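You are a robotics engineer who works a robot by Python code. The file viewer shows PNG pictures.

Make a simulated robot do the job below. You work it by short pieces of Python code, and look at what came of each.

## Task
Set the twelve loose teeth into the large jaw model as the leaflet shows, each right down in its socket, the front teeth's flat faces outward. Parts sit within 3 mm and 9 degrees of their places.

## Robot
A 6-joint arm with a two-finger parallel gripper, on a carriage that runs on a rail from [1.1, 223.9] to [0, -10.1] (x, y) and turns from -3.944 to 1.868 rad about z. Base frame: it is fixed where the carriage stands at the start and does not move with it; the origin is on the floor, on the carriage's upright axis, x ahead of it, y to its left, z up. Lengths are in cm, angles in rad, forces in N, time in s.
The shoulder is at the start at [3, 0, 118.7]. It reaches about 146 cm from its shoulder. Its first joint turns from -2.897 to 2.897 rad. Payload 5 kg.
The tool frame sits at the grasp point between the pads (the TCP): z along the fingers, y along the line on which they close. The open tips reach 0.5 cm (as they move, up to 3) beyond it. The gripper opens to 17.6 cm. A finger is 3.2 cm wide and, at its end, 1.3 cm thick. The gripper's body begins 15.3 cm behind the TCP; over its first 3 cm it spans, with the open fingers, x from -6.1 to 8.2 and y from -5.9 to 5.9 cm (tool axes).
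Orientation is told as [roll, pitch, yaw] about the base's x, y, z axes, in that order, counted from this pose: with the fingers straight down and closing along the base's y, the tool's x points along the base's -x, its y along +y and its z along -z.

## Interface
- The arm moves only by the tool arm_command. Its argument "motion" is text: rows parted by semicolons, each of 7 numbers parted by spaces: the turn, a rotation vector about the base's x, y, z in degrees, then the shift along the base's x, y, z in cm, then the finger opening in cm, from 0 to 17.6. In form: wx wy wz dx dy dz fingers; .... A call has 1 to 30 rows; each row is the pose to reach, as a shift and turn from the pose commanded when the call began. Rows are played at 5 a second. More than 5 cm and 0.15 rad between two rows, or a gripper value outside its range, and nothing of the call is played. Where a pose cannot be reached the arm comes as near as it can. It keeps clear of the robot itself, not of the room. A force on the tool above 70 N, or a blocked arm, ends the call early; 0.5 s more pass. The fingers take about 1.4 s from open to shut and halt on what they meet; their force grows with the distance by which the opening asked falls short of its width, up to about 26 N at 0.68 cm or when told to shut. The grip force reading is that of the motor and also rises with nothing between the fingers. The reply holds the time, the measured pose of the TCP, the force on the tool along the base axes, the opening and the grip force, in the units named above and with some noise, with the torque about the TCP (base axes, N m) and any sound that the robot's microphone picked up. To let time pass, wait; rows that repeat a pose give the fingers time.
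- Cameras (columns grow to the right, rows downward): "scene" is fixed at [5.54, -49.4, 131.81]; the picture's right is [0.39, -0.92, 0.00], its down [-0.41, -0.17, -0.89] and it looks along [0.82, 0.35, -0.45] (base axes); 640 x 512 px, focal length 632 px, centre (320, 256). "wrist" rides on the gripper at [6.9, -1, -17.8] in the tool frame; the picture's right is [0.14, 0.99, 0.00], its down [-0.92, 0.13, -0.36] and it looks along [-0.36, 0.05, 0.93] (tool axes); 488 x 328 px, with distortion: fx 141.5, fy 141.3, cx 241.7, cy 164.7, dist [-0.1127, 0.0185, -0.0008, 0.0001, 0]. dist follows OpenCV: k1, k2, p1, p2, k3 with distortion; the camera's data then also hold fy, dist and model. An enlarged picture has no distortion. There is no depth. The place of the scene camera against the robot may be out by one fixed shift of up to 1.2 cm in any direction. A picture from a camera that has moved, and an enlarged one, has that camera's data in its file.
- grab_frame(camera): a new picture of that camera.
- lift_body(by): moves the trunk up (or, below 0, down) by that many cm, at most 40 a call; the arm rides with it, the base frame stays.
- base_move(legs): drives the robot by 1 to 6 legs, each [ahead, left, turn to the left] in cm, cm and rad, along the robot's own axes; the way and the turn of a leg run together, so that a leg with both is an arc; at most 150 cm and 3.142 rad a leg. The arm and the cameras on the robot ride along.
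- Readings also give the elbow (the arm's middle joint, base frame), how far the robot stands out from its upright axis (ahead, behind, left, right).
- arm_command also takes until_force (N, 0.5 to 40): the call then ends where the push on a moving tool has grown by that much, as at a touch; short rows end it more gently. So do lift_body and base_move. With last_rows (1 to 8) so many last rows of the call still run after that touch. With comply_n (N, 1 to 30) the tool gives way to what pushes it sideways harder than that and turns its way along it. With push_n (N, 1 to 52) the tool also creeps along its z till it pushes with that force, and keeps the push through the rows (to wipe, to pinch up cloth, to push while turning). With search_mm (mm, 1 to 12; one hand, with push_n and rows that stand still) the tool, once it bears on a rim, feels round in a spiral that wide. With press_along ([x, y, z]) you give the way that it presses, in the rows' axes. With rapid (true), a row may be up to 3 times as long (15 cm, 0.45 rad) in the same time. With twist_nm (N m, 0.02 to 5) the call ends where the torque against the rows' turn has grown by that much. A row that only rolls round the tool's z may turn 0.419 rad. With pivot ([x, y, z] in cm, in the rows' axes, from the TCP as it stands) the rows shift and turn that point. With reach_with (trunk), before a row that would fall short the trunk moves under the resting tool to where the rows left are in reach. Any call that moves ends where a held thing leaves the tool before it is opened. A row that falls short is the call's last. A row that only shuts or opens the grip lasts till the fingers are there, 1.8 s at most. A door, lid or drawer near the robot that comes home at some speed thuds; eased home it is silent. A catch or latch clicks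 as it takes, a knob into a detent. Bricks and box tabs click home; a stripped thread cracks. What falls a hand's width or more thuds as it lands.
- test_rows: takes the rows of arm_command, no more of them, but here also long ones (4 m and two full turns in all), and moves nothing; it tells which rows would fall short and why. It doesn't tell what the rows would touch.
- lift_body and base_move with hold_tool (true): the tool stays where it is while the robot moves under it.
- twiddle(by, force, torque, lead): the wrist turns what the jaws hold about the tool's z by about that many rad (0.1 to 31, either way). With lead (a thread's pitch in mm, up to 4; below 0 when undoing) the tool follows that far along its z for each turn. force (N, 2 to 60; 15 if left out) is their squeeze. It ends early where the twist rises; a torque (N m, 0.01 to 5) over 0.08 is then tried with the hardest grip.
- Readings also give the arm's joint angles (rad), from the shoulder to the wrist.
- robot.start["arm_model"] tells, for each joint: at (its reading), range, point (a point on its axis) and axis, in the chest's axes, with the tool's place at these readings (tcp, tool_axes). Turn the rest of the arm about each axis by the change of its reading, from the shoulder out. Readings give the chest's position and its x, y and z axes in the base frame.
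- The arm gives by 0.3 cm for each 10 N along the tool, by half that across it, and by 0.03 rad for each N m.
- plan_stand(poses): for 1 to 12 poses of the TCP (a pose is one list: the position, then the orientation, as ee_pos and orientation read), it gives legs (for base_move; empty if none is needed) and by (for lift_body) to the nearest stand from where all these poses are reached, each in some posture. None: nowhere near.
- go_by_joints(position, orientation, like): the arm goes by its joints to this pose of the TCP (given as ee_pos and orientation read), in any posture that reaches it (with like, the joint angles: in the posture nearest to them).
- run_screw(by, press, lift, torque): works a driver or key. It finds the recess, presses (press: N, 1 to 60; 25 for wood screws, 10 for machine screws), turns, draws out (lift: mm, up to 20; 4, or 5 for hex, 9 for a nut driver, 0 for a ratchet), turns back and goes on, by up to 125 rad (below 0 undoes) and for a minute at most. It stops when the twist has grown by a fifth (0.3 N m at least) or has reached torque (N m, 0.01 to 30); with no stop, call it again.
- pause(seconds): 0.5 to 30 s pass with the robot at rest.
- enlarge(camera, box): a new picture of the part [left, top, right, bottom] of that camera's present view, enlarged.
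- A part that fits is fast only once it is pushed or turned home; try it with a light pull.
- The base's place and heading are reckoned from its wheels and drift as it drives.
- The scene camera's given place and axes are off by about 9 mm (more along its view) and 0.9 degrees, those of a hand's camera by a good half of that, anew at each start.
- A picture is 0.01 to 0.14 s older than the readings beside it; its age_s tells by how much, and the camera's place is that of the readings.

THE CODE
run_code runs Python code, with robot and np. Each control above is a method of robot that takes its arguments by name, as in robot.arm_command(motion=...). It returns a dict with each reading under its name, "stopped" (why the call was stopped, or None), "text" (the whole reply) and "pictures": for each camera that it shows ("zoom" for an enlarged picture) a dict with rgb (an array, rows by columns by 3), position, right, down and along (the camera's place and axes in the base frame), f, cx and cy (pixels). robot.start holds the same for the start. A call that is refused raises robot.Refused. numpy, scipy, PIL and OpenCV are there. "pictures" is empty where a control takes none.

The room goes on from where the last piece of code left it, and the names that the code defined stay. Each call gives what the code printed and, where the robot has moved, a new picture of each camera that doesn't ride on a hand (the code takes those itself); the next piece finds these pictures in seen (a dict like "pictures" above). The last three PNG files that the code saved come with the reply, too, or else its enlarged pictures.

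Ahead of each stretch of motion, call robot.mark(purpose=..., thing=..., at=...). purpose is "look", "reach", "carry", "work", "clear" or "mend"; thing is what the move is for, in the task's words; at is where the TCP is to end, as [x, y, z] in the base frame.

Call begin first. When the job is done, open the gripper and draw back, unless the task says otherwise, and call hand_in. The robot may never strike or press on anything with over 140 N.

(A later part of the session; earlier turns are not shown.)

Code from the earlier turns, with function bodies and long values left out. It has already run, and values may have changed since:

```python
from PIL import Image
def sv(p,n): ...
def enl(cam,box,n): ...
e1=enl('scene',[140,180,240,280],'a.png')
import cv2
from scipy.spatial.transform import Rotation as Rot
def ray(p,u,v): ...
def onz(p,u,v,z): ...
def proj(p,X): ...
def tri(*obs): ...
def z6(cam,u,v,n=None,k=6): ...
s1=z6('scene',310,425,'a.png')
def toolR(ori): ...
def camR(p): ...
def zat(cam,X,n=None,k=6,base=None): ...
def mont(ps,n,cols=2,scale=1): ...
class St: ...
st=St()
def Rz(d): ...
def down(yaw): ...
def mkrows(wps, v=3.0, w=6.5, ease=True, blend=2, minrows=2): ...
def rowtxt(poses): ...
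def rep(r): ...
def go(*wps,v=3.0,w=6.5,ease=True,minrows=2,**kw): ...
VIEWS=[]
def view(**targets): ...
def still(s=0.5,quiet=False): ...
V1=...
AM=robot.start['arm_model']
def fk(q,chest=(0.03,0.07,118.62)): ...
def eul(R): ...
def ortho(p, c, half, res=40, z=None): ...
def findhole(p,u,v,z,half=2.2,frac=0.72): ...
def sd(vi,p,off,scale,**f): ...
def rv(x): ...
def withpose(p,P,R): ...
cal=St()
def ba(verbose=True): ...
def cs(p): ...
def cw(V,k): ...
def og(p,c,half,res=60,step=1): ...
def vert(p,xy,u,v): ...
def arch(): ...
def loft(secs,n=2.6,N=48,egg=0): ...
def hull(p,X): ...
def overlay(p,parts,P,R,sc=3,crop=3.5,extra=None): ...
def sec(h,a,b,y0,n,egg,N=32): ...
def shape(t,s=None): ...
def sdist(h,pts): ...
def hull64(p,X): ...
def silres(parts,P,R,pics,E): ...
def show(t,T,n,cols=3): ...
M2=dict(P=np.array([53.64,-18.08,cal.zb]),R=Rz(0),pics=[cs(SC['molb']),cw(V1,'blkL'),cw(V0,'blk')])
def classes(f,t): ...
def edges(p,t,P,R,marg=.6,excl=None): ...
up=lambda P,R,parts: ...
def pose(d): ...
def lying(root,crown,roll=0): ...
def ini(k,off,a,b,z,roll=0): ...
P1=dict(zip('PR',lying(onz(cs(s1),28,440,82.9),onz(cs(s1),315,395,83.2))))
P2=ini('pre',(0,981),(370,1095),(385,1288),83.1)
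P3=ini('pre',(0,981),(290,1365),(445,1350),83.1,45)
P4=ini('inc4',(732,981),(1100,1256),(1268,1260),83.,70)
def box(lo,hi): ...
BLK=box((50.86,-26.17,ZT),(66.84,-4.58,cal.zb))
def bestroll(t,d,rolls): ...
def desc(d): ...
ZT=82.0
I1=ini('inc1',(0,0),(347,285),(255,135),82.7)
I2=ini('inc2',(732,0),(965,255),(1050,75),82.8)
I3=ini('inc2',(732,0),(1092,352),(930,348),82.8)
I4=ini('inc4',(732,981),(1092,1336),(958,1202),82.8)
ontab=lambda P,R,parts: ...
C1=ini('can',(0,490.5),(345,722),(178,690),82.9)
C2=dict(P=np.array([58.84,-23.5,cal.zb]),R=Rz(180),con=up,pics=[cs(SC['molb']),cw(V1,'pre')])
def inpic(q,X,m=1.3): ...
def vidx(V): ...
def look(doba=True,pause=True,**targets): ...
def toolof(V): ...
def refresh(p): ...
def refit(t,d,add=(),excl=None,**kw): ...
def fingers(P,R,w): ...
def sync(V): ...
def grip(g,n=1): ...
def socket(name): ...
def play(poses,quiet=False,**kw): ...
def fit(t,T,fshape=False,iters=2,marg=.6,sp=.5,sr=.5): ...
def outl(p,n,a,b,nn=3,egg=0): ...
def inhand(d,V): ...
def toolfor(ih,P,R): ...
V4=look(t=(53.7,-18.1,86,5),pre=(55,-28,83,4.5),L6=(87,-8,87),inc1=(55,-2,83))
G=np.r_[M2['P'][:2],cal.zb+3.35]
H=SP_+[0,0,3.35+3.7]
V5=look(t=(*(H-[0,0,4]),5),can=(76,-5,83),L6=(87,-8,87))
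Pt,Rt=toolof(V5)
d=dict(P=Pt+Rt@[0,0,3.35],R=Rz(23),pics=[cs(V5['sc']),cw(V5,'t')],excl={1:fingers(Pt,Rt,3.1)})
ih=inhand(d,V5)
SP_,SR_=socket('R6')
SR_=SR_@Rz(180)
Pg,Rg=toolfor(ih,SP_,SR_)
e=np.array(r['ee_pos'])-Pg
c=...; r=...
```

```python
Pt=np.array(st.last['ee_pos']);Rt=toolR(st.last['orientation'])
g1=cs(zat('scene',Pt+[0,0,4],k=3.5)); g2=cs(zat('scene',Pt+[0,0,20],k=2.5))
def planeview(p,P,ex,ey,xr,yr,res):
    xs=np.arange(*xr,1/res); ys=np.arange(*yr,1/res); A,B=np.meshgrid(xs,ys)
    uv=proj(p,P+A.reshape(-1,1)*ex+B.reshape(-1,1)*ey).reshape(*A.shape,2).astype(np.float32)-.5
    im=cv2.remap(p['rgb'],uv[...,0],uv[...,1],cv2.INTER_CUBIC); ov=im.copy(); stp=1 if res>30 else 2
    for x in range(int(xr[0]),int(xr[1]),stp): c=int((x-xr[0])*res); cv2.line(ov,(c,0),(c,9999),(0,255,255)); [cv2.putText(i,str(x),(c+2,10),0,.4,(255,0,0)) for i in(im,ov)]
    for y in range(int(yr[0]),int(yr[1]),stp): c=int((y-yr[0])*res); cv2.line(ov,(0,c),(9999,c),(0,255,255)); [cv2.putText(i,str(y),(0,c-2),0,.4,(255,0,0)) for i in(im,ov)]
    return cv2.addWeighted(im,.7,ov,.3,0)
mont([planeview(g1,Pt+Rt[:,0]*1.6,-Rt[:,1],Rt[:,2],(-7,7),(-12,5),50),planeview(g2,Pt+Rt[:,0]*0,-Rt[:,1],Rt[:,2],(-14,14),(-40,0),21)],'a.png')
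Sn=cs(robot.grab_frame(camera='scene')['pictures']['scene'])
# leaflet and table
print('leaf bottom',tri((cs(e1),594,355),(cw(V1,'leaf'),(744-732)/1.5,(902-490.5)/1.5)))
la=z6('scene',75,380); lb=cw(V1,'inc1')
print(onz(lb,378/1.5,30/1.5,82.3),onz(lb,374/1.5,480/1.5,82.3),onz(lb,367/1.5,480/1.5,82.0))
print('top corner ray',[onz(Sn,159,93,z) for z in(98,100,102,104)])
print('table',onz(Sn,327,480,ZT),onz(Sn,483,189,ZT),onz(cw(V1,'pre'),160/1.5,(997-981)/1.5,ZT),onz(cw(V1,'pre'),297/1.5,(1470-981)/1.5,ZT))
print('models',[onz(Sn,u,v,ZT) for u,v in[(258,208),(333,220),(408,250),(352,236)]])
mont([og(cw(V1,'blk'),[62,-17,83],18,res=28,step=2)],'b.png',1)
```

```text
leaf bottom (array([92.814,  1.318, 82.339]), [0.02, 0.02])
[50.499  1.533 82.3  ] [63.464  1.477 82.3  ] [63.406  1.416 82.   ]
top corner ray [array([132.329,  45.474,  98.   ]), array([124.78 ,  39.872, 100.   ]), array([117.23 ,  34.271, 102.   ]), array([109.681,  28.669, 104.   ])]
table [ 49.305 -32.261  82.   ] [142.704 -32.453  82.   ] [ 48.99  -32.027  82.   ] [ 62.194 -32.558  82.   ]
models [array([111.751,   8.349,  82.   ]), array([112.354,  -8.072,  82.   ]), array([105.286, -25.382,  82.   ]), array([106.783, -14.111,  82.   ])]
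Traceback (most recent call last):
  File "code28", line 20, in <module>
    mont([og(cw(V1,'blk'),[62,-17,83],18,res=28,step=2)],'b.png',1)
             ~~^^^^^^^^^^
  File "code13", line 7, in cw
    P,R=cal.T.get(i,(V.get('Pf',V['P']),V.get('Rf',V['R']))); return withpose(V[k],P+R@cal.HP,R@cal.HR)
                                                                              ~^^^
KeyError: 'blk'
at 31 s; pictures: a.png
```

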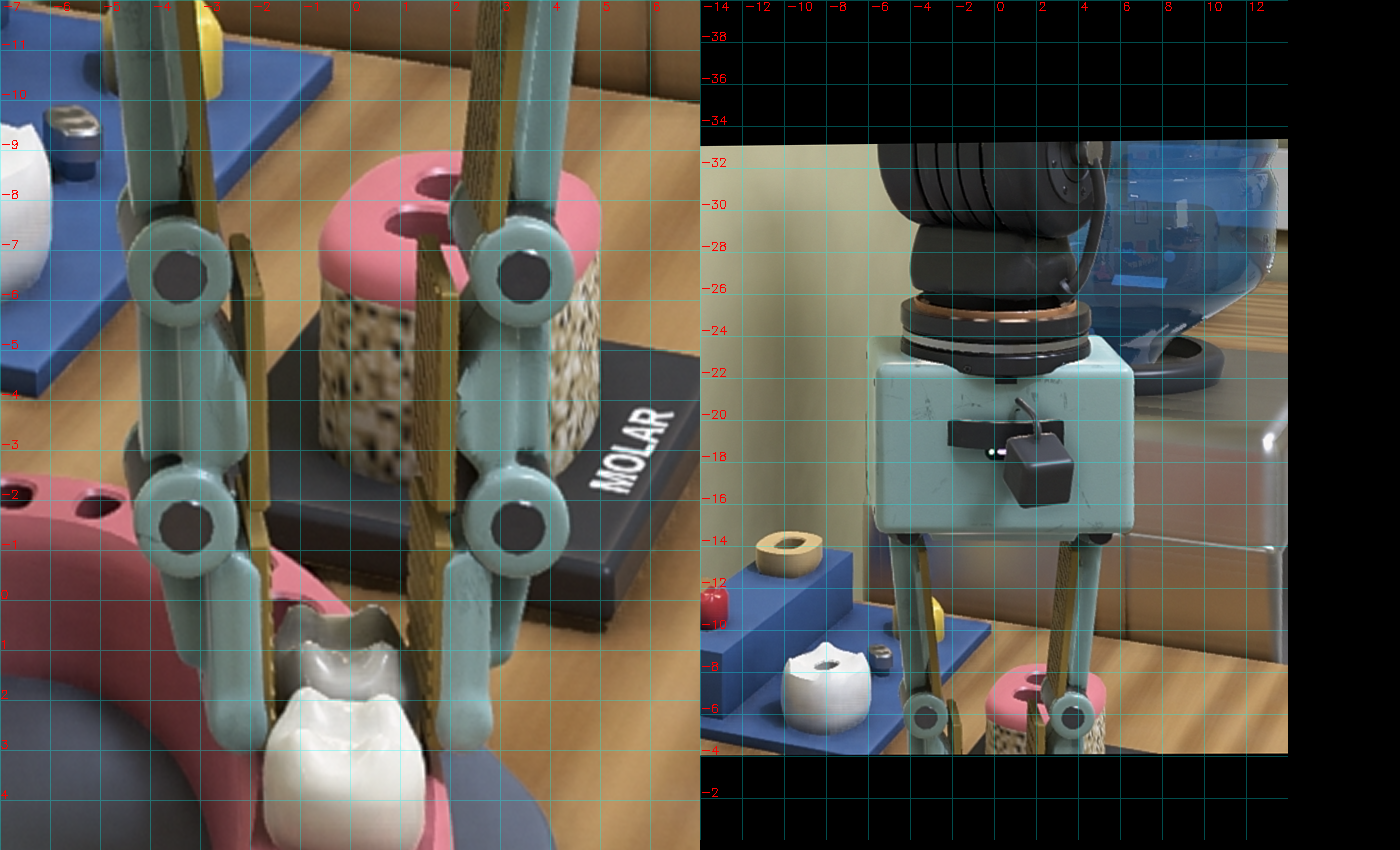

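```python
from scipy.spatial import ConvexHull
TE=dict(P1=('pre',P1),P2=('pre',P2),P3=('pre',P3),P4=('pre',P4),C1=('can',C1),C2=('can',C2),I1=('inc',I1),I2=('inc',I2),I3=('inc',I3),I4=('inc',I4))
def allrefit():
    global BLK,ZT
    bx=np.mean([cal.X[k][0] for k in('b11','b12','b13')]); by=(cal.X['b20'][1]+cal.X['b23'][1]+cal.X['b00'][1]+cal.X['b03'][1])/4
    ZT=cal.zb-3.55
    BLK[:]=box((bx-8,by-10.8,ZT),(bx+8,by+10.8,cal.zb))
    for k,(t,d) in TE.items():
        if 'pics' in d: print(k,refit(t,d,marg=.3),*desc(d),round(min((X@d['R'].T+d['P'])[:,2].min() for X in shape(t)),2))
allrefit(); print(ZT,cal.zb,cal.zj,cal.zt,BLK.min(0),BLK.max(0))
for n in('L6','R6','L7','R7'): TE[n]=('mol',dict(zip('PR',socket(n))))
def samp(V,step):
    h=ConvexHull(V); out=[]
    for a,b,c in V[h.simplices]:
        n=int(np.ceil(max(np.linalg.norm(a-b),np.linalg.norm(a-c),np.linalg.norm(b-c))/step))
        i,j=np.meshgrid(range(n+1),range(n+1)); m=i+j<=n
        out.append(a+np.outer(i[m]/n,b-a)+np.outer(j[m]/n,c-a))
    X=np.concatenate(out); _,ix=np.unique(np.round(X/step),axis=0,return_index=True); return np.r_[V[h.vertices],X[ix]]
def prism(yz,hx): return np.array([[x,y,z] for x in(-hx,hx) for y,z in yz],float)
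def circ(y,z,r,n=12): return [(y+r*np.cos(a),z+r*np.sin(a)) for a in np.linspace(0,2*np.pi,n,endpoint=False)]
TIP=3.0
FPARTS=[prism([(0,-1.1),(0,TIP),(.9,TIP),(1.2,TIP-.2),(1.32,TIP-.5),(1.32,-1.1)],1.6),prism([(1,2.0),(1.8,1.8),(2.2,-1),(1,-1)],.8),prism(circ(1.75,-1.55,1.08),1.78),prism([(0.1,-1.8),(2.6,-2),(2.7,-6.3),(.2,-6.3)],1.6),prism(circ(1.87,-6.55,1.1),1.85)]
FS=np.concatenate([samp(V,s) for V,s in zip(FPARTS,(.2,.4,.35,.5,.5))])
BODY=np.concatenate([samp(box((-6.1,-5.9,-23.3),(6.1,5.9,-15.3)),1.5),samp(box((5,-3,-21.5),(9.8,1,-16.5)),1.5),samp(np.array([[x,y,z] for x,y in circ(0,0,4.8) for z in(-23,-28)]),2),samp(np.array([[x,y,z] for x,y in circ(0,0,7) for z in(-28,-39)]),2)])
PX=samp(box((-1.6,0,0),(1.6,2,9)),1.)
def gpts(w):
    f=FS+[0,w/2,0]; t=PX[:,2]/9; p=np.stack([PX[:,0],PX[:,1]+(w/2+.9)*(1-t)+3.2*t,-7-PX[:,2]],1); f=np.r_[f,p]
    return np.r_[f,f*[1,-1,1],BODY]
class Cv:
    def __init__(s,V):
        s.V=np.array(V); e=ConvexHull(s.V).equations; _,i=np.unique(e.round(3),axis=0,return_index=True); s.E=e[i]; s.lo=s.V.min(0); s.hi=s.V.max(0)
    def d(s,X,m=3):
        X=X[((X>s.lo-m)&(X<s.hi+m)).all(1)]
        return m if not len(X) else min(m,np.maximum((X@s.E[:,:3].T+s.E[:,3]).max(1),np.linalg.norm(np.maximum(0,np.maximum(s.lo-X,X-s.hi)),axis=1)-1e3*((X>s.lo)&(X<s.hi)).all(1)).min())
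ENV={}
def mkenv():
    ENV.clear()
    ENV['table']=[Cv(box((48.9,-32.7,ZT-3),(143,30,ZT)))]; ENV['block']=[Cv(BLK)]
    ENV['leaf']=[Cv(np.array([[x,y,z] for x in(50.3,92.9) for y,z in[(1.3,ZT),(1.3,ZT+.45),(16.1,108.6),(17,108.6),(22,ZT)]]))]
    ENV['models']=[Cv(box((105,-26,ZT),(118,-13,90))),Cv(box((111,-9,ZT),(138,9,90)))]; ENV['wall']=[Cv(box((30,24,0),(200,40,250)))]
    o,f,s,*_=arch()
    ENV['plate']=[Cv(np.array([np.r_[o+a*f+b*sg*s,z] for a,b in[(-17.6,11.4),(-16.9,12.1),(-5.5,12.1),(3.8,5.8),(4.4,0)] for sg in(1,-1) for z in(ZT,ZT+1.1)]))]
    ns=['L%d'%i for i in range(7,0,-1)]+['R%d'%i for i in range(1,8)]; S=[socket(n) for n in ns]
    S=[(S[0][0]-S[0][1][:,0]*2.8,S[0][1])]+S+[(S[-1][0]+S[-1][1][:,0]*2.8,S[-1][1])]
    X=[np.array([P+R@[0,sg*y,z] for sg in(1,-1) for y,z in[(1.7,0),(2.1,-.6),(2.5,-3.6)]]) for P,R in S]
    ENV['gum']=[Cv(np.r_[a,b]) for a,b in zip(X,X[1:])]
    for k,(t,d) in TE.items(): ENV[k]=[Cv(X[::2]@d['R'].T+d['P']) for X in shape(t)]
mkenv()
def clear(P,R,w,skip=(),held=None,lim=1.0,only=False):
    X=gpts(w) if not only else np.zeros((0,3))
    if held is not None: X=np.r_[X,np.concatenate(shape(held[0]))[::2]@held[2].T+held[1]]
    X=X@R.T+P; out={}
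    for k,cv in ENV.items():
        if k in skip: continue
        v=min(c.d(X,lim) for c in cv)
        if v<lim: out[k]=round(float(v),2)
    return out
JI=[0,1,3,4,5,6]; JR=np.array(AM['range'])
def ik(P,R,q0):
    q=np.array(q0,float)
    for it in range(60):
        p,r_=fk(q); e=np.r_[(P-p)/50,Rot.from_matrix(R@r_.T).as_rotvec()]
        if np.linalg.norm(e)<2e-4: break
        J=np.zeros((6,6))
        for c,j in enumerate(JI):
            dq=q.copy(); dq[j]+=1e-4; p2,r2=fk(dq); J[:,c]=np.r_[(p2-p)/50,Rot.from_matrix(r2@r_.T).as_rotvec()]/1e-4
        s=np.linalg.solve(J.T@J+1e-5*np.eye(6),J.T@e); q[JI]+=s*min(1,.3/abs(s).max())
    return q
def check(poses,skip=(),held=None,q0=None,lim=1.0,pr=True):
    q=np.array(st.last['joint angles'] if q0 is None else q0); mn={}; prev=(st.P,st.R,st.g); Q=[q]
    for i,(P,R,g) in enumerate(poses):
        dr=Rot.from_matrix(R@prev[1].T).as_rotvec(); n=int(max(1,np.ceil(np.linalg.norm(P-prev[0])/.7)))
        for f in np.arange(1,n+1)/n:
            for k,v in clear(prev[0]+f*(P-prev[0]),rv(f*dr)@prev[1],g if held is None else held[3],skip,held,lim).items():
                if v<mn.get(k,(9,))[0]: mn[k]=(v,i)
        q=ik(P,R,q); Q.append(q); prev=(P,R,g)
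    Q=np.array(Q)
    if pr: print(len(poses),'rows; clear',mn,'\n  q end',q,'max step',abs(np.diff(Q,axis=0)).max(0)[JI],'limit margin',np.minimum(Q-JR[:,0],JR[:,1]-Q).min(0)[JI],'min|j6|',abs(Q[:,5]).min().round(2))
    return Q
def drawenv(p,n,sc=2,extra=()):
    im=cv2.resize(p['rgb'],None,fx=sc,fy=sc,interpolation=cv2.INTER_CUBIC)
    for k,cv in ENV.items():
        if k=='wall': continue
        for c in cv: cv2.polylines(im,[np.int32(hull(p,c.V)*sc)],True,(0,255,0),1,cv2.LINE_AA)
    for V in extra: cv2.polylines(im,[np.int32(hull(p,V)*sc)],True,(255,0,255),1,cv2.LINE_AA)
    Image.fromarray(im).save(n)
drawenv(Sn,'a.png')
def topmap(n,c=(73,-15),half=(30,20),res=24,tools=()):
    im=np.full((int(2*half[1]*res),int(2*half[0]*res),3),255,np.uint8)
    m=lambda V:cv2.convexHull(np.int32(np.stack([(V[:,0]-c[0]+half[0])*res,(half[1]-V[:,1]+c[1])*res],1)))
    for x in range(int(c[0]-half[0]),int(c[0]+half[0])+1):
        if x%2==0: u=int((x-c[0]+half[0])*res); cv2.line(im,(u,0),(u,9999),(225,225,225)); cv2.putText(im,str(x),(u,12),0,.4,(0,0,0))
    for y in range(int(c[1]-half[1]),int(c[1]+half[1])+1):
        if y%2==0: u=int((half[1]-y+c[1])*res); cv2.line(im,(0,u),(9999,u),(225,225,225)); cv2.putText(im,str(y),(0,u),0,.4,(0,0,0))
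    for k,cv in ENV.items():
        for q in cv: cv2.polylines(im,[m(q.V)],True,(200,0,0) if k in TE else (0,0,0),1,cv2.LINE_AA)
        if k in TE: cv2.putText(im,k,tuple(m(cv[0].V).mean((0,1)).astype(int)-[8,-4]),0,.45,(0,0,200))
    for P,R,w in tools:
        for V in FPARTS[:3]:
            for sg in(1,-1): cv2.polylines(im,[m(((V+[0,w/2,0])*[1,sg,1])@R.T+P)],True,(0,160,0),1,cv2.LINE_AA)
    Image.fromarray(im).save(n)
topmap('b.png')
```

```text
P1 0.343 [ 50.54 -27.31  82.9 ] head -60.3 elev 7.0 roll -180.0 81.94
P2 0.513 [ 55.71 -27.45  82.95] head -10.6 elev 6.6 roll 177.2 81.99
P3 0.351 [ 59.68 -28.79  83.06] head 81.0 elev 13.9 roll 90.7 81.95
P4 0.344 [ 68.25 -26.35  83.08] head 76.3 elev 12.1 roll 46.6 81.97
C1 0.228 [76.09 -5.19 82.8 ] head -121.2 elev 3.6 roll 11.1 81.97
C2 0.149 [ 58.88 -23.5   85.52] head -72.4 elev 89.9 roll -107.4 82.62
I1 0.404 [54.89 -1.51 82.65] head -140.2 elev 3.1 roll 161.7 81.96
I2 0.394 [63.27 -2.07 82.77] head 149.3 elev 5.7 roll -139.3 81.97
I3 0.302 [69.09 -1.89 82.84] head -105.1 elev -1.3 roll 88.6 81.96
I4 0.342 [ 67.29 -31.32  82.8 ] head -155.2 elev 4.7 roll -41.7 81.98
81.9803340068959 85.5303340068959 86.59797702406821 2.8625103086851786 [ 50.97  -26.189  81.98 ] [66.97  -4.589 85.53 ]
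at 31 s; pictures: a.png, b.png
```

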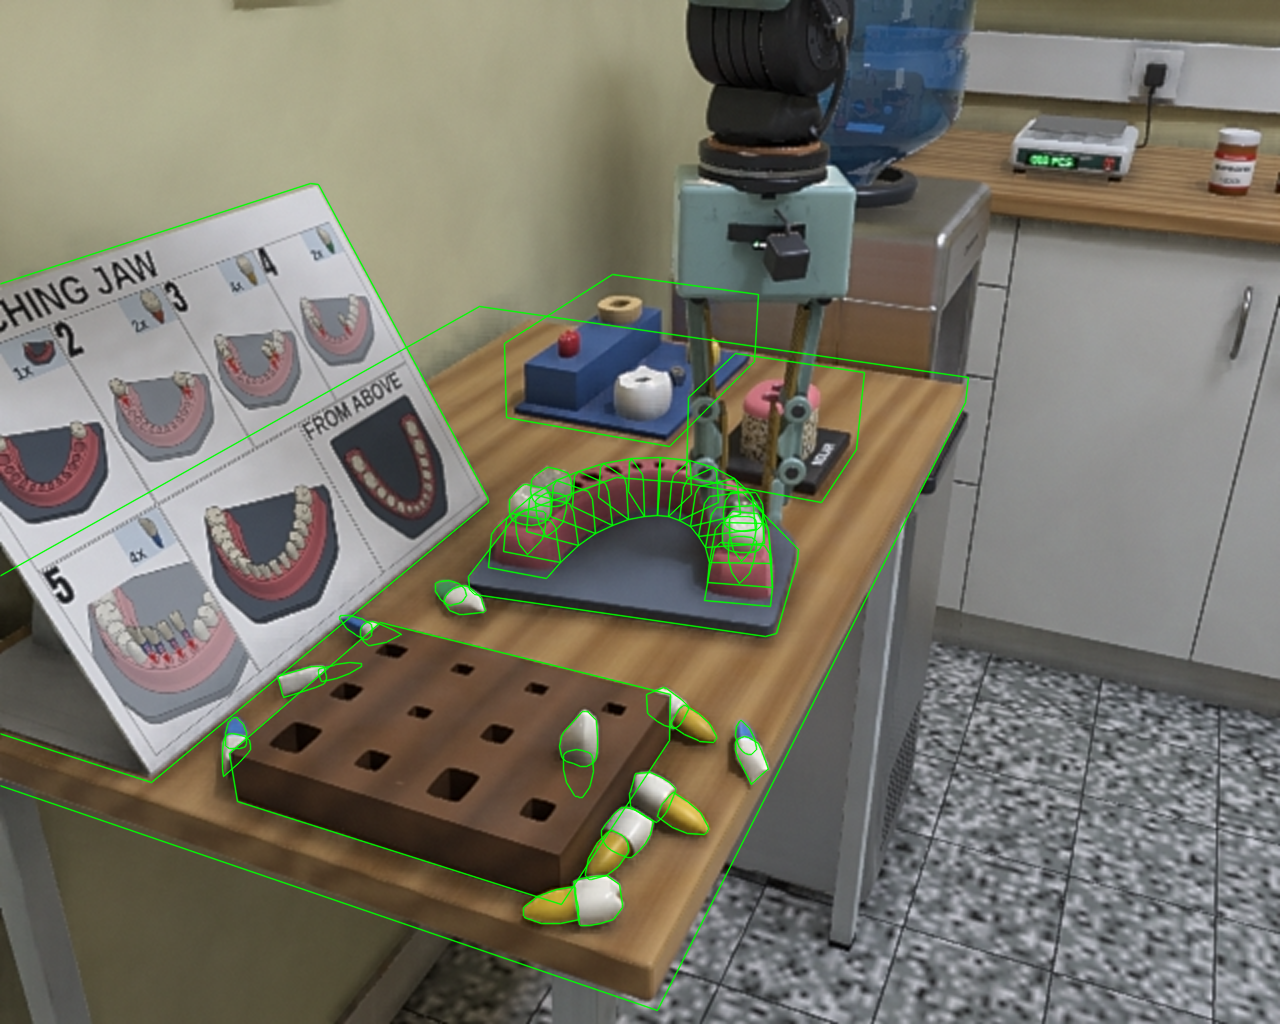

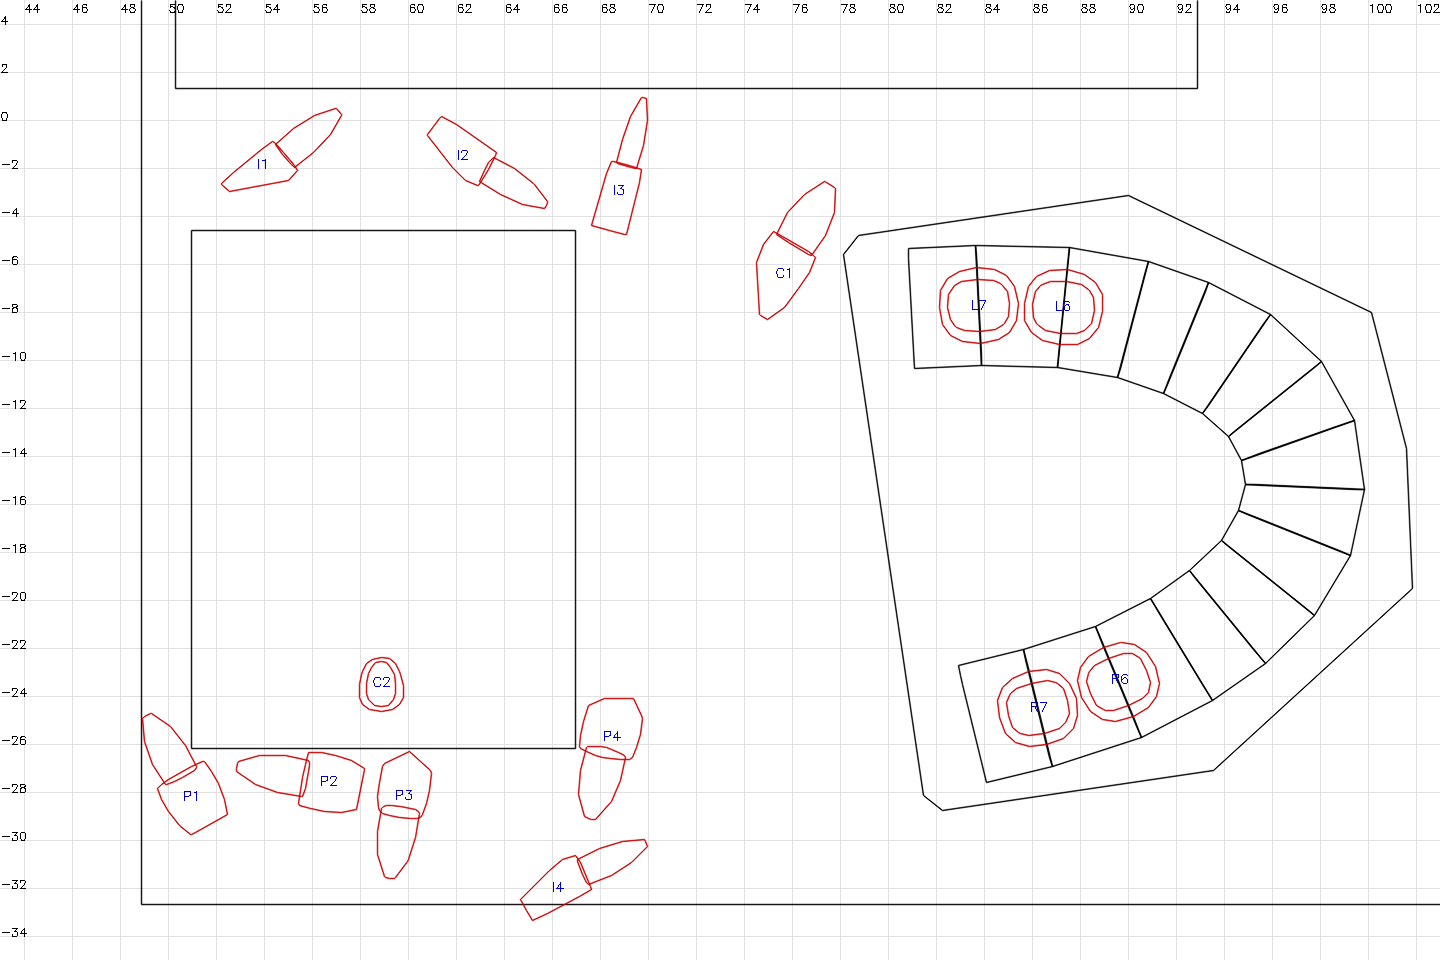

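```python
from scipy.optimize import minimize, differential_evolution
def Rax(a,d): return rv(np.array(a,float)/np.linalg.norm(a)*np.radians(d))
def grasp(d,gam,beta,hc,xc,dc,skew=0,flip=False,yo=0):
    z=d['R'][:,2]; y=np.cross([0,0,1.],z); y/=np.linalg.norm(y); y=Rax(z,beta)@y; u=np.cross(z,y)
    S=Rax(u,skew); y=S@y; z2=S@z
    tz=-(np.cos(np.radians(gam))*z2+np.sin(np.radians(gam))*u); R=np.stack([np.cross(y,tz),y,tz],1)
    P=d['P']+z*hc-R@[xc,yo,TIP-dc]
    return P,(R@Rz(180) if flip else R)
def rel(d,P,R): return R.T@(d['P']-P),R.T@d['R']
def mn(c,lim=1.0): return min(list(c.values())+[lim])
for gam in(10,25,40,55):
  best=[]
  for beta in(0,10,20):
    for skew in(0,-10):
      for xc in(-1.25,-1.1,-.9):
        P,R=grasp(P1,gam,beta,1.3,xc,.35,skew); c=clear(P,R,3.1,skip=('P1',)); best.append((mn(c),beta,skew,xc,c))
  best.sort(key=lambda a:-a[0]); print(gam,best[:3],[b for b in best if b[1]==0 and b[2]==0][0])
```

```text
10 [(-0.12, 10, 0, -1.25, {'table': 0.22, 'block': 0.33, 'P2': -0.12}), (-0.13, 10, -10, -1.25, {'table': 0.19, 'block': 0.7, 'P2': -0.13}), (-0.19, 20, 0, -1.25, {'table': -0.19, 'block': 0.57, 'P2': 0.36})] (-0.48, 0, 0, -1.25, {'table': 0.64, 'block': 0.07, 'P2': -0.48})
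25 [(-0.1, 10, -10, -1.25, {'table': 0.14, 'block': 0.07, 'P2': -0.1}), (-0.14, 10, 0, -1.25, {'table': 0.18, 'block': -0.14, 'P2': -0.12}), (-0.15, 10, -10, -1.1, {'table': 0.01, 'block': 0.09, 'P2': -0.15})] (-0.45, 0, 0, -1.25, {'table': 0.59, 'block': -0.38, 'P2': -0.45})
40 [(-0.26, 20, -10, -1.25, {'table': -0.26, 'block': -0.17, 'P2': 0.24}), (-0.34, 20, 0, -1.1, {'table': -0.32, 'block': -0.34, 'P2': 0.14}), (-0.36, 20, -10, -1.1, {'table': -0.36, 'block': -0.19, 'P2': 0.15})] (-0.8, 0, 0, -0.9, {'table': 0.34, 'block': -0.8, 'P2': -0.43})
55 [(-0.63, 20, -10, -0.9, {'table': -0.41, 'block': -0.63, 'P2': 0.26}), (-0.64, 20, -10, -1.1, {'table': -0.32, 'block': -0.64, 'P2': 0.26}), (-0.65, 20, -10, -1.25, {'table': -0.24, 'block': -0.65, 'P2': 0.28})] (-1.1, 0, 0, -0.9, {'table': 0.44, 'block': -1.1, 'P2': -0.39})
at 31 s; pictures: none, as the robot has not moved
```

```python
mont([og(cw(V4,'pre'),[52,-28.5,ZT-.1],5,res=70),og(cs(s1),[52,-28.5,ZT-.1],5,res=70)],'a.png')
ENV['table']=[Cv(box((49.0,-32.7,ZT-3),(143,30,ZT)))]
best=[]
for gam in(10,20,30):
  for beta in(10,14,18):
    for skew in(0,-5,-10):
      for hc in(1.3,1.5):
        P,R=grasp(P1,gam,beta,hc,-1.25,.35,skew); c=clear(P,R,3.0,skip=('P1',)); best.append((mn(c),gam,beta,skew,hc,c))
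best.sort(key=lambda a:-a[0])
for b in best[:14]: print(b)
def placeopts(t,ih,w,names,flips=(0,180),skip=(),marg=.15):
    for n in names:
        for fl in flips:
            S,SR=socket(n) if isinstance(n,str) else n; Pg,Rg=toolfor(ih,S,SR@Rz(fl))
            for lift in np.arange(0,3.01,.1):
                c=clear(Pg+[0,0,lift],Rg,w,skip); c2=clear(Pg+[0,0,lift],Rg,w+.7,skip)
                if min(mn(c),mn(c2))>=marg: break
            q=ik(Pg,Rg,[.2,.9,0,1.5,0,.7,-eul(Rg)[2]-.2])
            print(n if isinstance(n,str) else '',fl,'lift %.1f'%lift,c,'eul',np.degrees(eul(Rg)).round(0),'q',q[JI].round(2))
P,R=grasp(P1,20,14,1.4,-1.25,.35,-5); print(ik(P,R,[.5,.7,0,2,0,.7,.6]))
placeopts('pre',rel(P1,P,R),2.35,['R5','L5','R4','L4'])
```

```text
(0.06, 10, 14, 0, 1.3, {'table': 0.06, 'block': 0.46, 'P2': 0.08})
(0.06, 10, 14, 0, 1.5, {'table': 0.08, 'block': 0.63, 'P2': 0.06})
(0.06, 10, 14, -10, 1.5, {'table': 0.06, 'block': 0.99, 'P2': 0.09})
(0.05, 10, 14, -5, 1.3, {'table': 0.05, 'block': 0.63, 'P2': 0.05})
(0.04, 10, 14, -5, 1.5, {'table': 0.06, 'block': 0.8, 'P2': 0.04})
(0.04, 10, 14, -10, 1.3, {'table': 0.04, 'block': 0.82, 'P2': 0.05})
(0.04, 20, 14, 0, 1.3, {'table': 0.04, 'block': 0.11, 'P2': 0.08})
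(0.04, 20, 14, 0, 1.5, {'table': 0.07, 'block': 0.28, 'P2': 0.04})
(0.04, 20, 14, -5, 1.5, {'table': 0.05, 'block': 0.44, 'P2': 0.04})
(0.03, 20, 14, -10, 1.5, {'table': 0.03, 'block': 0.59, 'P2': 0.09})
(0.03, 30, 10, -10, 1.5, {'table': 0.16, 'block': 0.04, 'P2': 0.03})
(0.02, 20, 14, -5, 1.3, {'table': 0.02, 'block': 0.27, 'P2': 0.03})
(0.01, 20, 14, -10, 1.3, {'table': 0.01, 'block': 0.42, 'P2': 0.05})
(0.01, 30, 14, -5, 1.5, {'table': 0.03, 'block': 0.01, 'P2': 0.04})
[ 0.789  1.147  0.     1.606  0.4    1.489 -0.116]
R5 0 lift 2.2 {'R6': 0.24} eul [  5. -20.  44.] q [ 0.39  0.93  1.51  0.55  0.73 -1.59]
R5 180 lift 0.2 {'gum': 0.18, 'R6': 0.69} eul [   5.  -20. -136.] q [ 0.11  1.03  1.23 -0.37  1.06  2.47]
L5 0 lift 0.2 {'gum': 0.2, 'L6': 0.88} eul [  5. -20. 177.] q [ 0.06  1.09  1.09 -0.1   1.31 -3.12]
L5 180 lift 2.2 {'L6': 0.24} eul [  5. -20.  -3.] q [ 0.15  0.79  1.88  0.78  0.18 -0.87]
R4 0 lift 0.2 {'gum': 0.2, 'R6': 0.24} eul [  5. -20.  51.] q [ 0.37  0.96  1.42  0.5   0.81 -1.64]
R4 180 lift 0.2 {'gum': 0.17} eul [   5.  -20. -129.] q [ 0.09  1.04  1.23 -0.4   1.03  2.38]
L4 0 lift 0.1 {'gum': 0.17} eul [  5. -20. 170.] q [ 0.08  1.14  0.98 -0.06  1.38 -3.04]
L4 180 lift 0.2 {'gum': 0.18, 'L6': 0.67} eul [  5. -20. -10.] q [ 0.13  0.8   1.84  0.49  0.17 -0.44]
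at 31 s; pictures: a.png
```

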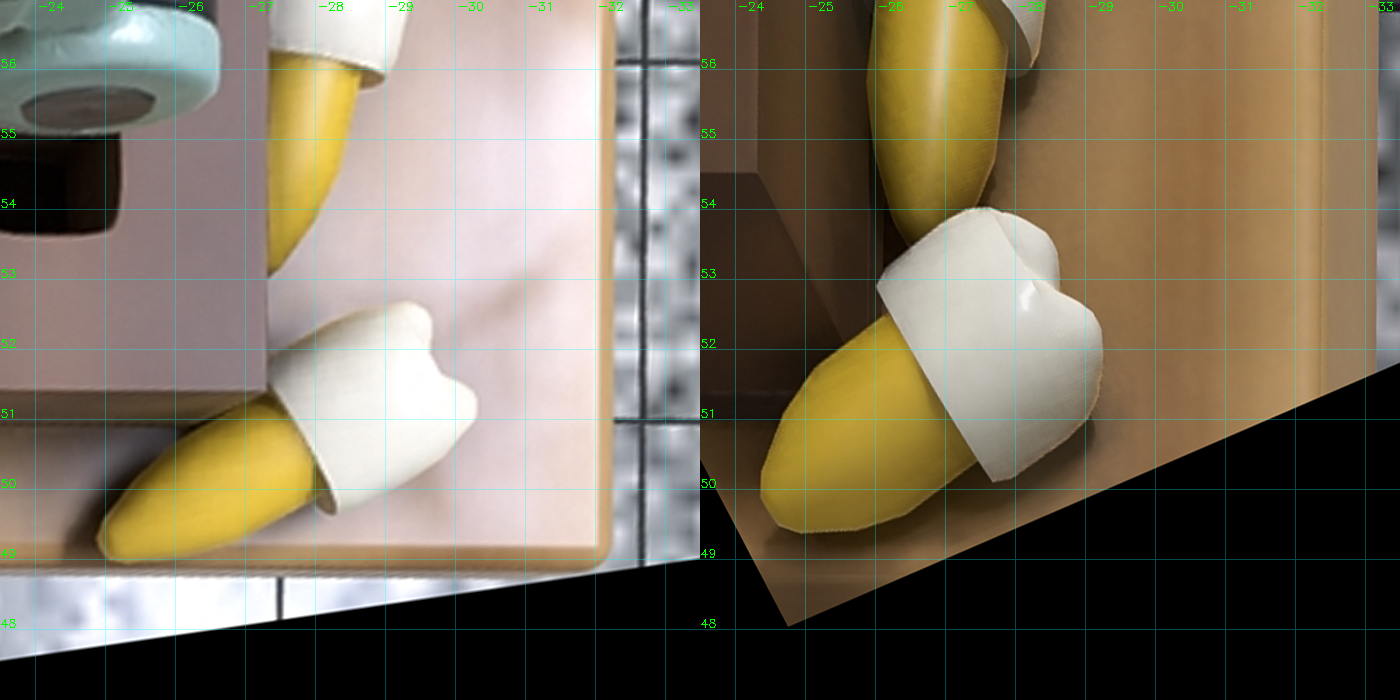

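```python
_mk=mkenv
def mkenv():
    _mk(); ENV['table']=[Cv(box((48.9,-32.2,ZT-3),(143,30,ZT)))]
mkenv()
def smooth(poses,k=1):
    for _ in range(k):
        Ps=[st.P]+[p[0] for p in poses]
        poses=[(.25*Ps[i]+.5*Ps[i+1]+.25*Ps[i+2],R,g) if 0<i<len(poses)-2 else (P,R,g) for i,(P,R,g) in enumerate(poses)]
    return poses
def slerp(A,B,f): return rv(f*Rot.from_matrix(B@A.T).as_rotvec())@A
GP=(15,13,1.35,-1.22,.55,-3)
Pg,Rg=grasp(P1,*GP); print(clear(Pg,Rg,3.0,('P1',)),clear(Pg,Rg,2.4,('P1',)))
Hh=Pg-Rg[:,2]*2.2+[0,0,.6]
robot.mark(purpose='clear',thing='molar',at=(st.P+[0,0,4]).tolist())
grip(4.2)
path=smooth(mkrows([(st.P+[0,0,3.6],None,None),([80,-28,96],slerp(st.R,Rg,.25),3.2),(Hh+[3,-2,4],Rg,None),(Hh,Rg,None)]))
check(path); print(robot.test_rows(motion=rowtxt(path))['text'])
```

```text
{'table': -0.01, 'block': 0.22, 'P2': -0.04} {'table': 0.06, 'block': 0.33, 'P2': 0.04}
t 31.7 pos [89.59, -23.39, 90.18] ori [0.001, 0.012, 0.421] F [-0.8, -0.7, -0.1] T [0.03, 0.01, -0.02] w 4.19 gf 0.1 stop None {'mean force': [0.06, 0.15, 0.03]}
   err [ 0.08  -0.095  0.351] q [0.262, 0.92, 0.0, 1.464, -0.009, 0.768, -0.675]
21 rows; clear {'gum': (0.69, 0), 'R6': (0.39, 0), 'R7': (0.94, 1)} 
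  q end [ 0.779  1.19   0.     1.498  0.362  1.63  -0.081] max step [0.038 0.024 0.035 0.027 0.098 0.046] limit margin [2.083 0.87  1.068 2.49  0.293 2.325] min|j6| 0.77
every row is in reach
at 32 s; pictures: scene
```

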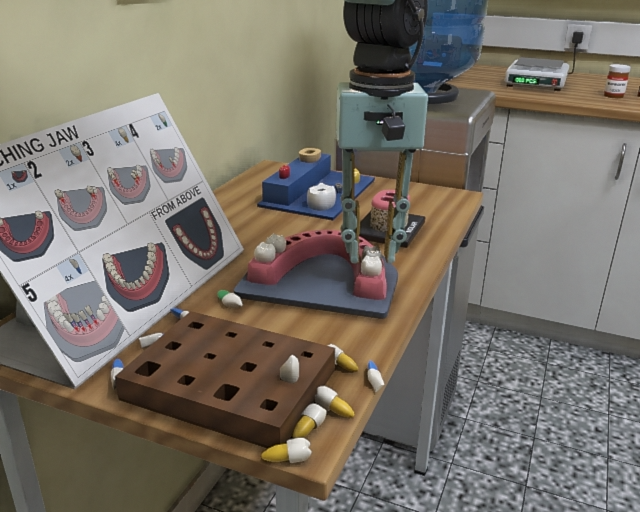

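```python
Hh=Pg-Rg[:,2]*2.2+[0,0,1.0]
path=smooth(mkrows([(st.P+[0,0,3.6],None,None),([80,-28,96],slerp(st.R,Rg,.25),3.6),(Hh+[3,-2,4],Rg,None),(Hh,Rg,None)]))
path=[(P,R,4.2 if i<5 else 3.0) for i,(P,R,g) in enumerate(path)]
robot.mark(purpose='reach',thing='premolar at the table corner',at=Pg.tolist())
play(path)
V6=look(t=(*P1['P'],5))
V6['sc']=zat('scene',P1['P']+[1,-2,1],k=5); V6['sc2']=zat('scene',socket('R6')[0]+[0,0,1])
def gdraw(p,P,R,w,sc=1.5):
    im=cv2.resize(p['rgb'],None,fx=sc,fy=sc,interpolation=cv2.INTER_CUBIC)
    for sg in(1,-1):
        V=np.array([[1.6,sg*w/2,-1.1],[1.6,sg*w/2,TIP],[-1.6,sg*w/2,TIP],[-1.6,sg*w/2,-1.1]])
        cv2.polylines(im,[np.int32((proj(p,V@R.T+P)*sc-.5)*16)],True,(255,0,255),1,cv2.LINE_AA,4)
    return im
mont([gdraw(cw(V6,'t'),*toolof(V6),3.0,2),gdraw(cs(V6['sc']),*toolof(V6),3.0)],'a.png',1)
def seated(t,n,pics,fl=0):
    S,SR=socket(n); d=dict(P=S.copy(),R=SR@Rz(fl),pics=pics,con=lambda P,R,parts:np.r_[R[:2,2]/.01,(P-S)[:2]/.02]); c=fit(t,[d],marg=.4)
    print(n,'cost',c,'off',d['P']-S,'rot',Rot.from_matrix((SR@Rz(fl)).T@d['R']).as_euler('xyz',degrees=True).round(1)); return d
d=seated('mol','R6',[cs(V6['sc2'])]); show('mol',[d],'b.png',1)
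```

```text
t 36.4 pos [52.28, -32.16, 86.83] ori [0.579, 1.132, -0.547] F [-0.9, 0.5, -0.2] T [0.05, 0.01, -0.05] w 3.01 gf 0.0 stop None {}
   err [-0.193  0.039  0.005] q [0.78, 1.183, 0.0, 1.506, 0.365, 1.627, -0.084]
view 6 ['b12', 'b13', 'b20', 'b21', 'b22', 'b23', 'b02', 'b03'] tool [ 52.313 -32.178  86.862] -read [0.033 0.002 0.012] -cmd [-0.161  0.021  0.037] rot-cmd [ 0.015 -0.25  -0.188] zb 85.56
R6 cost 0.63 off [-0.003  0.004 -0.045] rot [ 0.   0.2 -1.2]
at 37 s; pictures: scene, a.png, b.png
```

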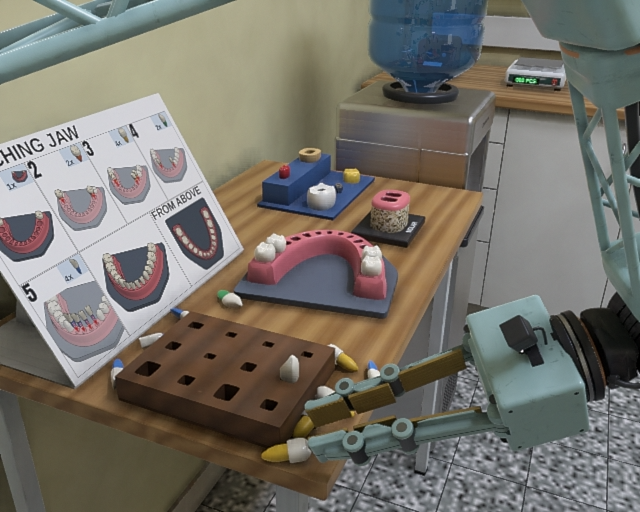

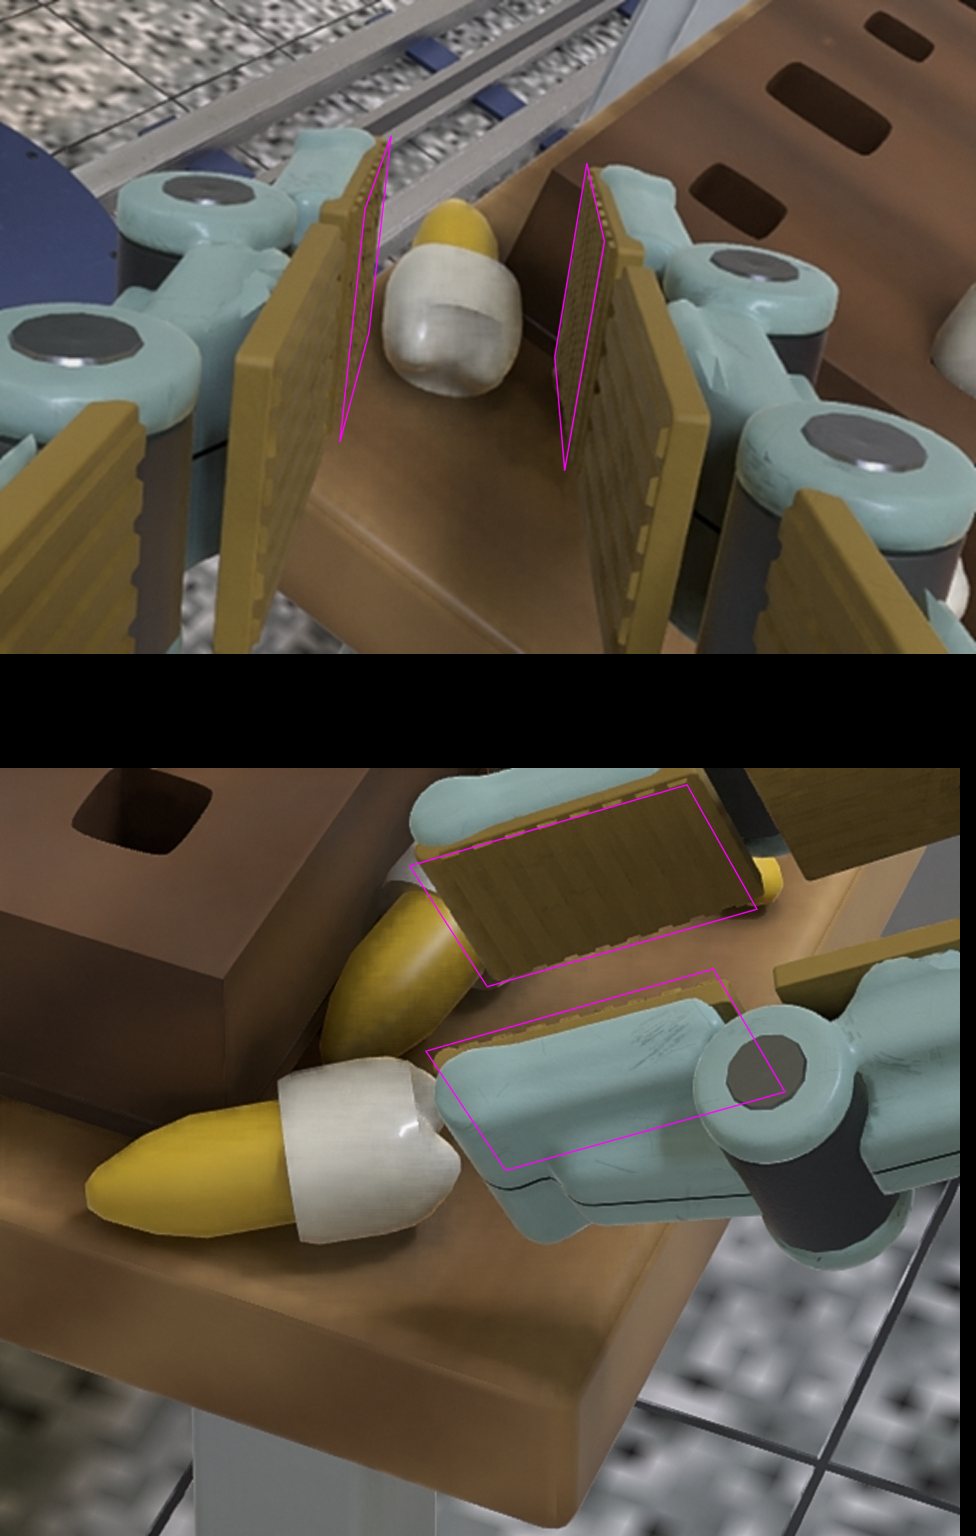

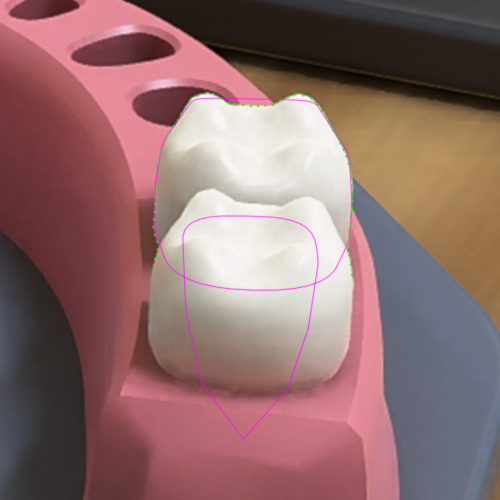

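```python
TIP=2.85
FPARTS[0]=prism([(0,-1.1),(0,TIP),(.9,TIP+.05),(1.2,TIP-.15),(1.32,TIP-.45),(1.32,-1.1)],1.6)
FS=np.concatenate([samp(V,s) for V,s in zip(FPARTS,(.2,.4,.35,.5,.5))])
print(refit('pre',P1,[cw(V6,'t'),cs(V6['sc']),cw(V4,'pre')],marg=.3)); allrefit(); mkenv()
Pg,Rg=grasp(P1,*GP); print(clear(Pg,Rg,3.0,('P1',)),clear(Pg,Rg,2.4,('P1',)))
def bias():
    V=VIEWS[-1]; return toolof(V)[0]-V['P']
def now(): return np.array(st.last['ee_pos'])+bias(),toolR(st.last['orientation'])
def err(): return now()[0]-st.P
r=go((Pg+[0,0,.35]-.6*err(),Rg,None),v=.7,until_force=4)
print(now()[0]-Pg,clear(*now(),3.0,('P1',)))
if not r['stopped']:
    r=go((Pg-err(),Rg,None),v=.2,ease=False,until_force=4)
    print(now()[0]-Pg,clear(*now(),3.0,('P1',)))
mont([zat('scene',P1['P']+[1,-1,0]),zat('wrist',P1['P'])],'a.png',scale=1.25)
```

```text
0.402
P1 0.39 [ 50.52 -27.31  82.92] head -60.3 elev 7.0 roll -177.8 81.96
P2 0.513 [ 55.68 -27.45  82.98] head -10.6 elev 6.6 roll 177.3 82.02
P3 0.39 [ 59.67 -28.79  83.07] head 80.9 elev 13.9 roll 90.1 81.97
P4 0.37 [ 68.24 -26.35  83.1 ] head 76.3 elev 12.0 roll 47.0 81.99
C1 0.228 [76.08 -5.19 82.82] head -121.2 elev 3.6 roll 11.5 81.99
C2 0.145 [ 58.86 -23.5   85.55] head -80.6 elev 89.9 roll -99.3 82.65
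I1 0.416 [54.88 -1.5  82.67] head -140.3 elev 3.2 roll 161.5 81.99
I2 0.383 [63.26 -2.06 82.79] head 149.4 elev 5.9 roll -139.5 81.99
I3 0.276 [69.09 -1.89 82.86] head -105.0 elev -1.1 roll 89.1 81.98
I4 0.352 [ 67.27 -31.33  82.82] head -155.2 elev 4.7 roll -41.8 82.0
{'table': -0.03, 'block': 0.14, 'P2': -0.06} {'table': 0.04, 'block': 0.26, 'P2': 0.02}
t 38.5 pos [51.58, -30.35, 85.27] ori [0.577, 1.13, -0.547] F [0.1, -0.1, 0.9] T [0.02, -0.05, 0.02] w 3.01 gf 0.0 stop None {}
   err [-0.1   -0.16  -0.065] q [0.771, 1.189, 0.0, 1.548, 0.372, 1.581, -0.098]
[ 0.029 -0.17   0.275] {'table': 0.23, 'block': 0.38, 'P2': 0.16}
t 39.3 pos [51.5, -30.12, 84.99] ori [0.573, 1.131, -0.55] F [-0.7, 0.4, 0.0] T [0.02, 0.01, 0.03] w 3.01 gf 0.1 stop None {}
   err [-0.151 -0.1   -0.07 ] q [0.77, 1.19, 0.0, 1.55, 0.372, 1.576, -0.098]
[-0.051  0.06  -0.005] {'table': -0.04, 'block': 0.09, 'P2': -0.03}
at 39 s; pictures: scene, a.png
```

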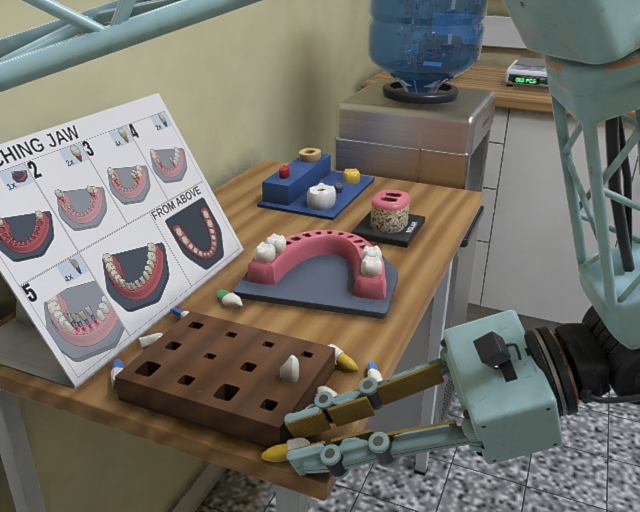

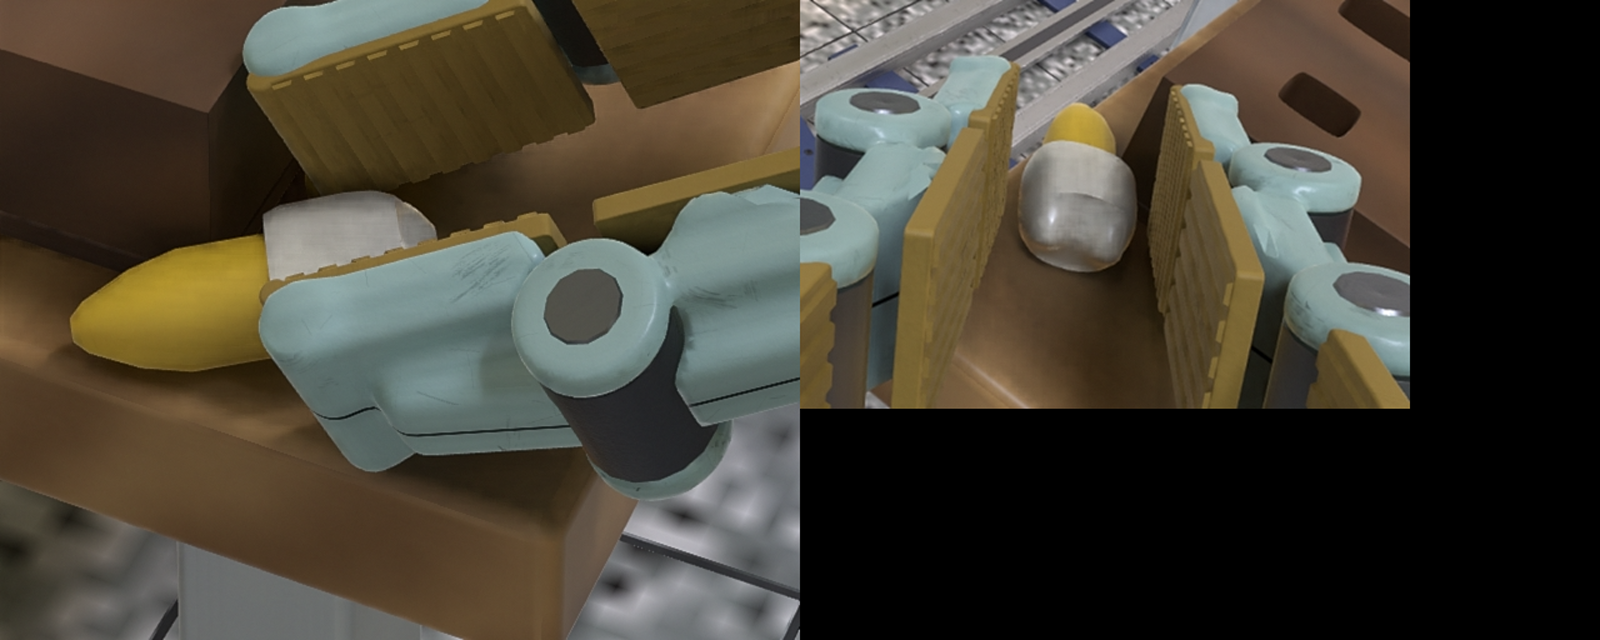

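```python
grip(1.9)
V7=look(pause=False,t=(*P1['P'],6)); V7['sc']=zat('scene',P1['P']+[1,-1,0])
def fparts(P,R,w,sides=(1,-1)): return [((V+[0,w/2,0])*[1,sg,1])@R.T+P for V in FPARTS for sg in sides]
def occl(p,P,R,w):
    y=(p['position']-P)@R[:,1]
    return fparts(P,R,w,[sg for sg in(1,-1) if sg*y>w/2-.3])
def fitheld(t,V,ih,n='a.png',sr=.3,marg=.5,extra=()):
    Pt,Rt=toolof(V); pics=[cs(V['sc']),cw(V,'t')]
    d=dict(P=Pt+Rt@ih[0],R=Rt@ih[1],pics=pics,excl={i:occl(p,Pt,Rt,V['w'])+list(extra) for i,p in enumerate(pics)})
    c=fit(t,[d],iters=3,sr=sr,marg=marg); show(t,[d],n,2); ih2=rel(d,Pt,Rt)
    print('held cost',c,'shift in tool',ih2[0]-ih[0],'turn in tooth axes',np.degrees(Rot.from_matrix(ih[1].T@ih2[1]).as_rotvec()).round(1))
    return ih2,d
ih,d=fitheld('pre',V7,rel(P1,*toolof(V7)))
```

```text
t 40.2 pos [51.5, -30.11, 85.0] ori [0.573, 1.131, -0.55] F [-0.5, -0.6, 0.6] T [-0.01, 0.0, 0.01] w 2.55 gf 19.9 stop None {'mean force': [0.3, -0.15, -0.07]}
   err [-0.151 -0.09  -0.06 ] q [0.77, 1.19, 0.0, 1.55, 0.372, 1.576, -0.098]
view 7 ['b00', 'b13', 'b20', 'b21', 'b02', 'b03', 'b12', 'b23', 'b22'] tool [ 51.527 -30.142  85.047] -read [ 0.027 -0.032  0.047] -cmd [-0.124 -0.122 -0.013] rot-cmd [ 0.036 -0.159 -0.107] zb 85.56
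held cost 0.385 shift in tool [-0.006 -0.012  0.004] turn in tooth axes [-0.2  0.5  0.3]
at 40 s; pictures: scene, a.png
```

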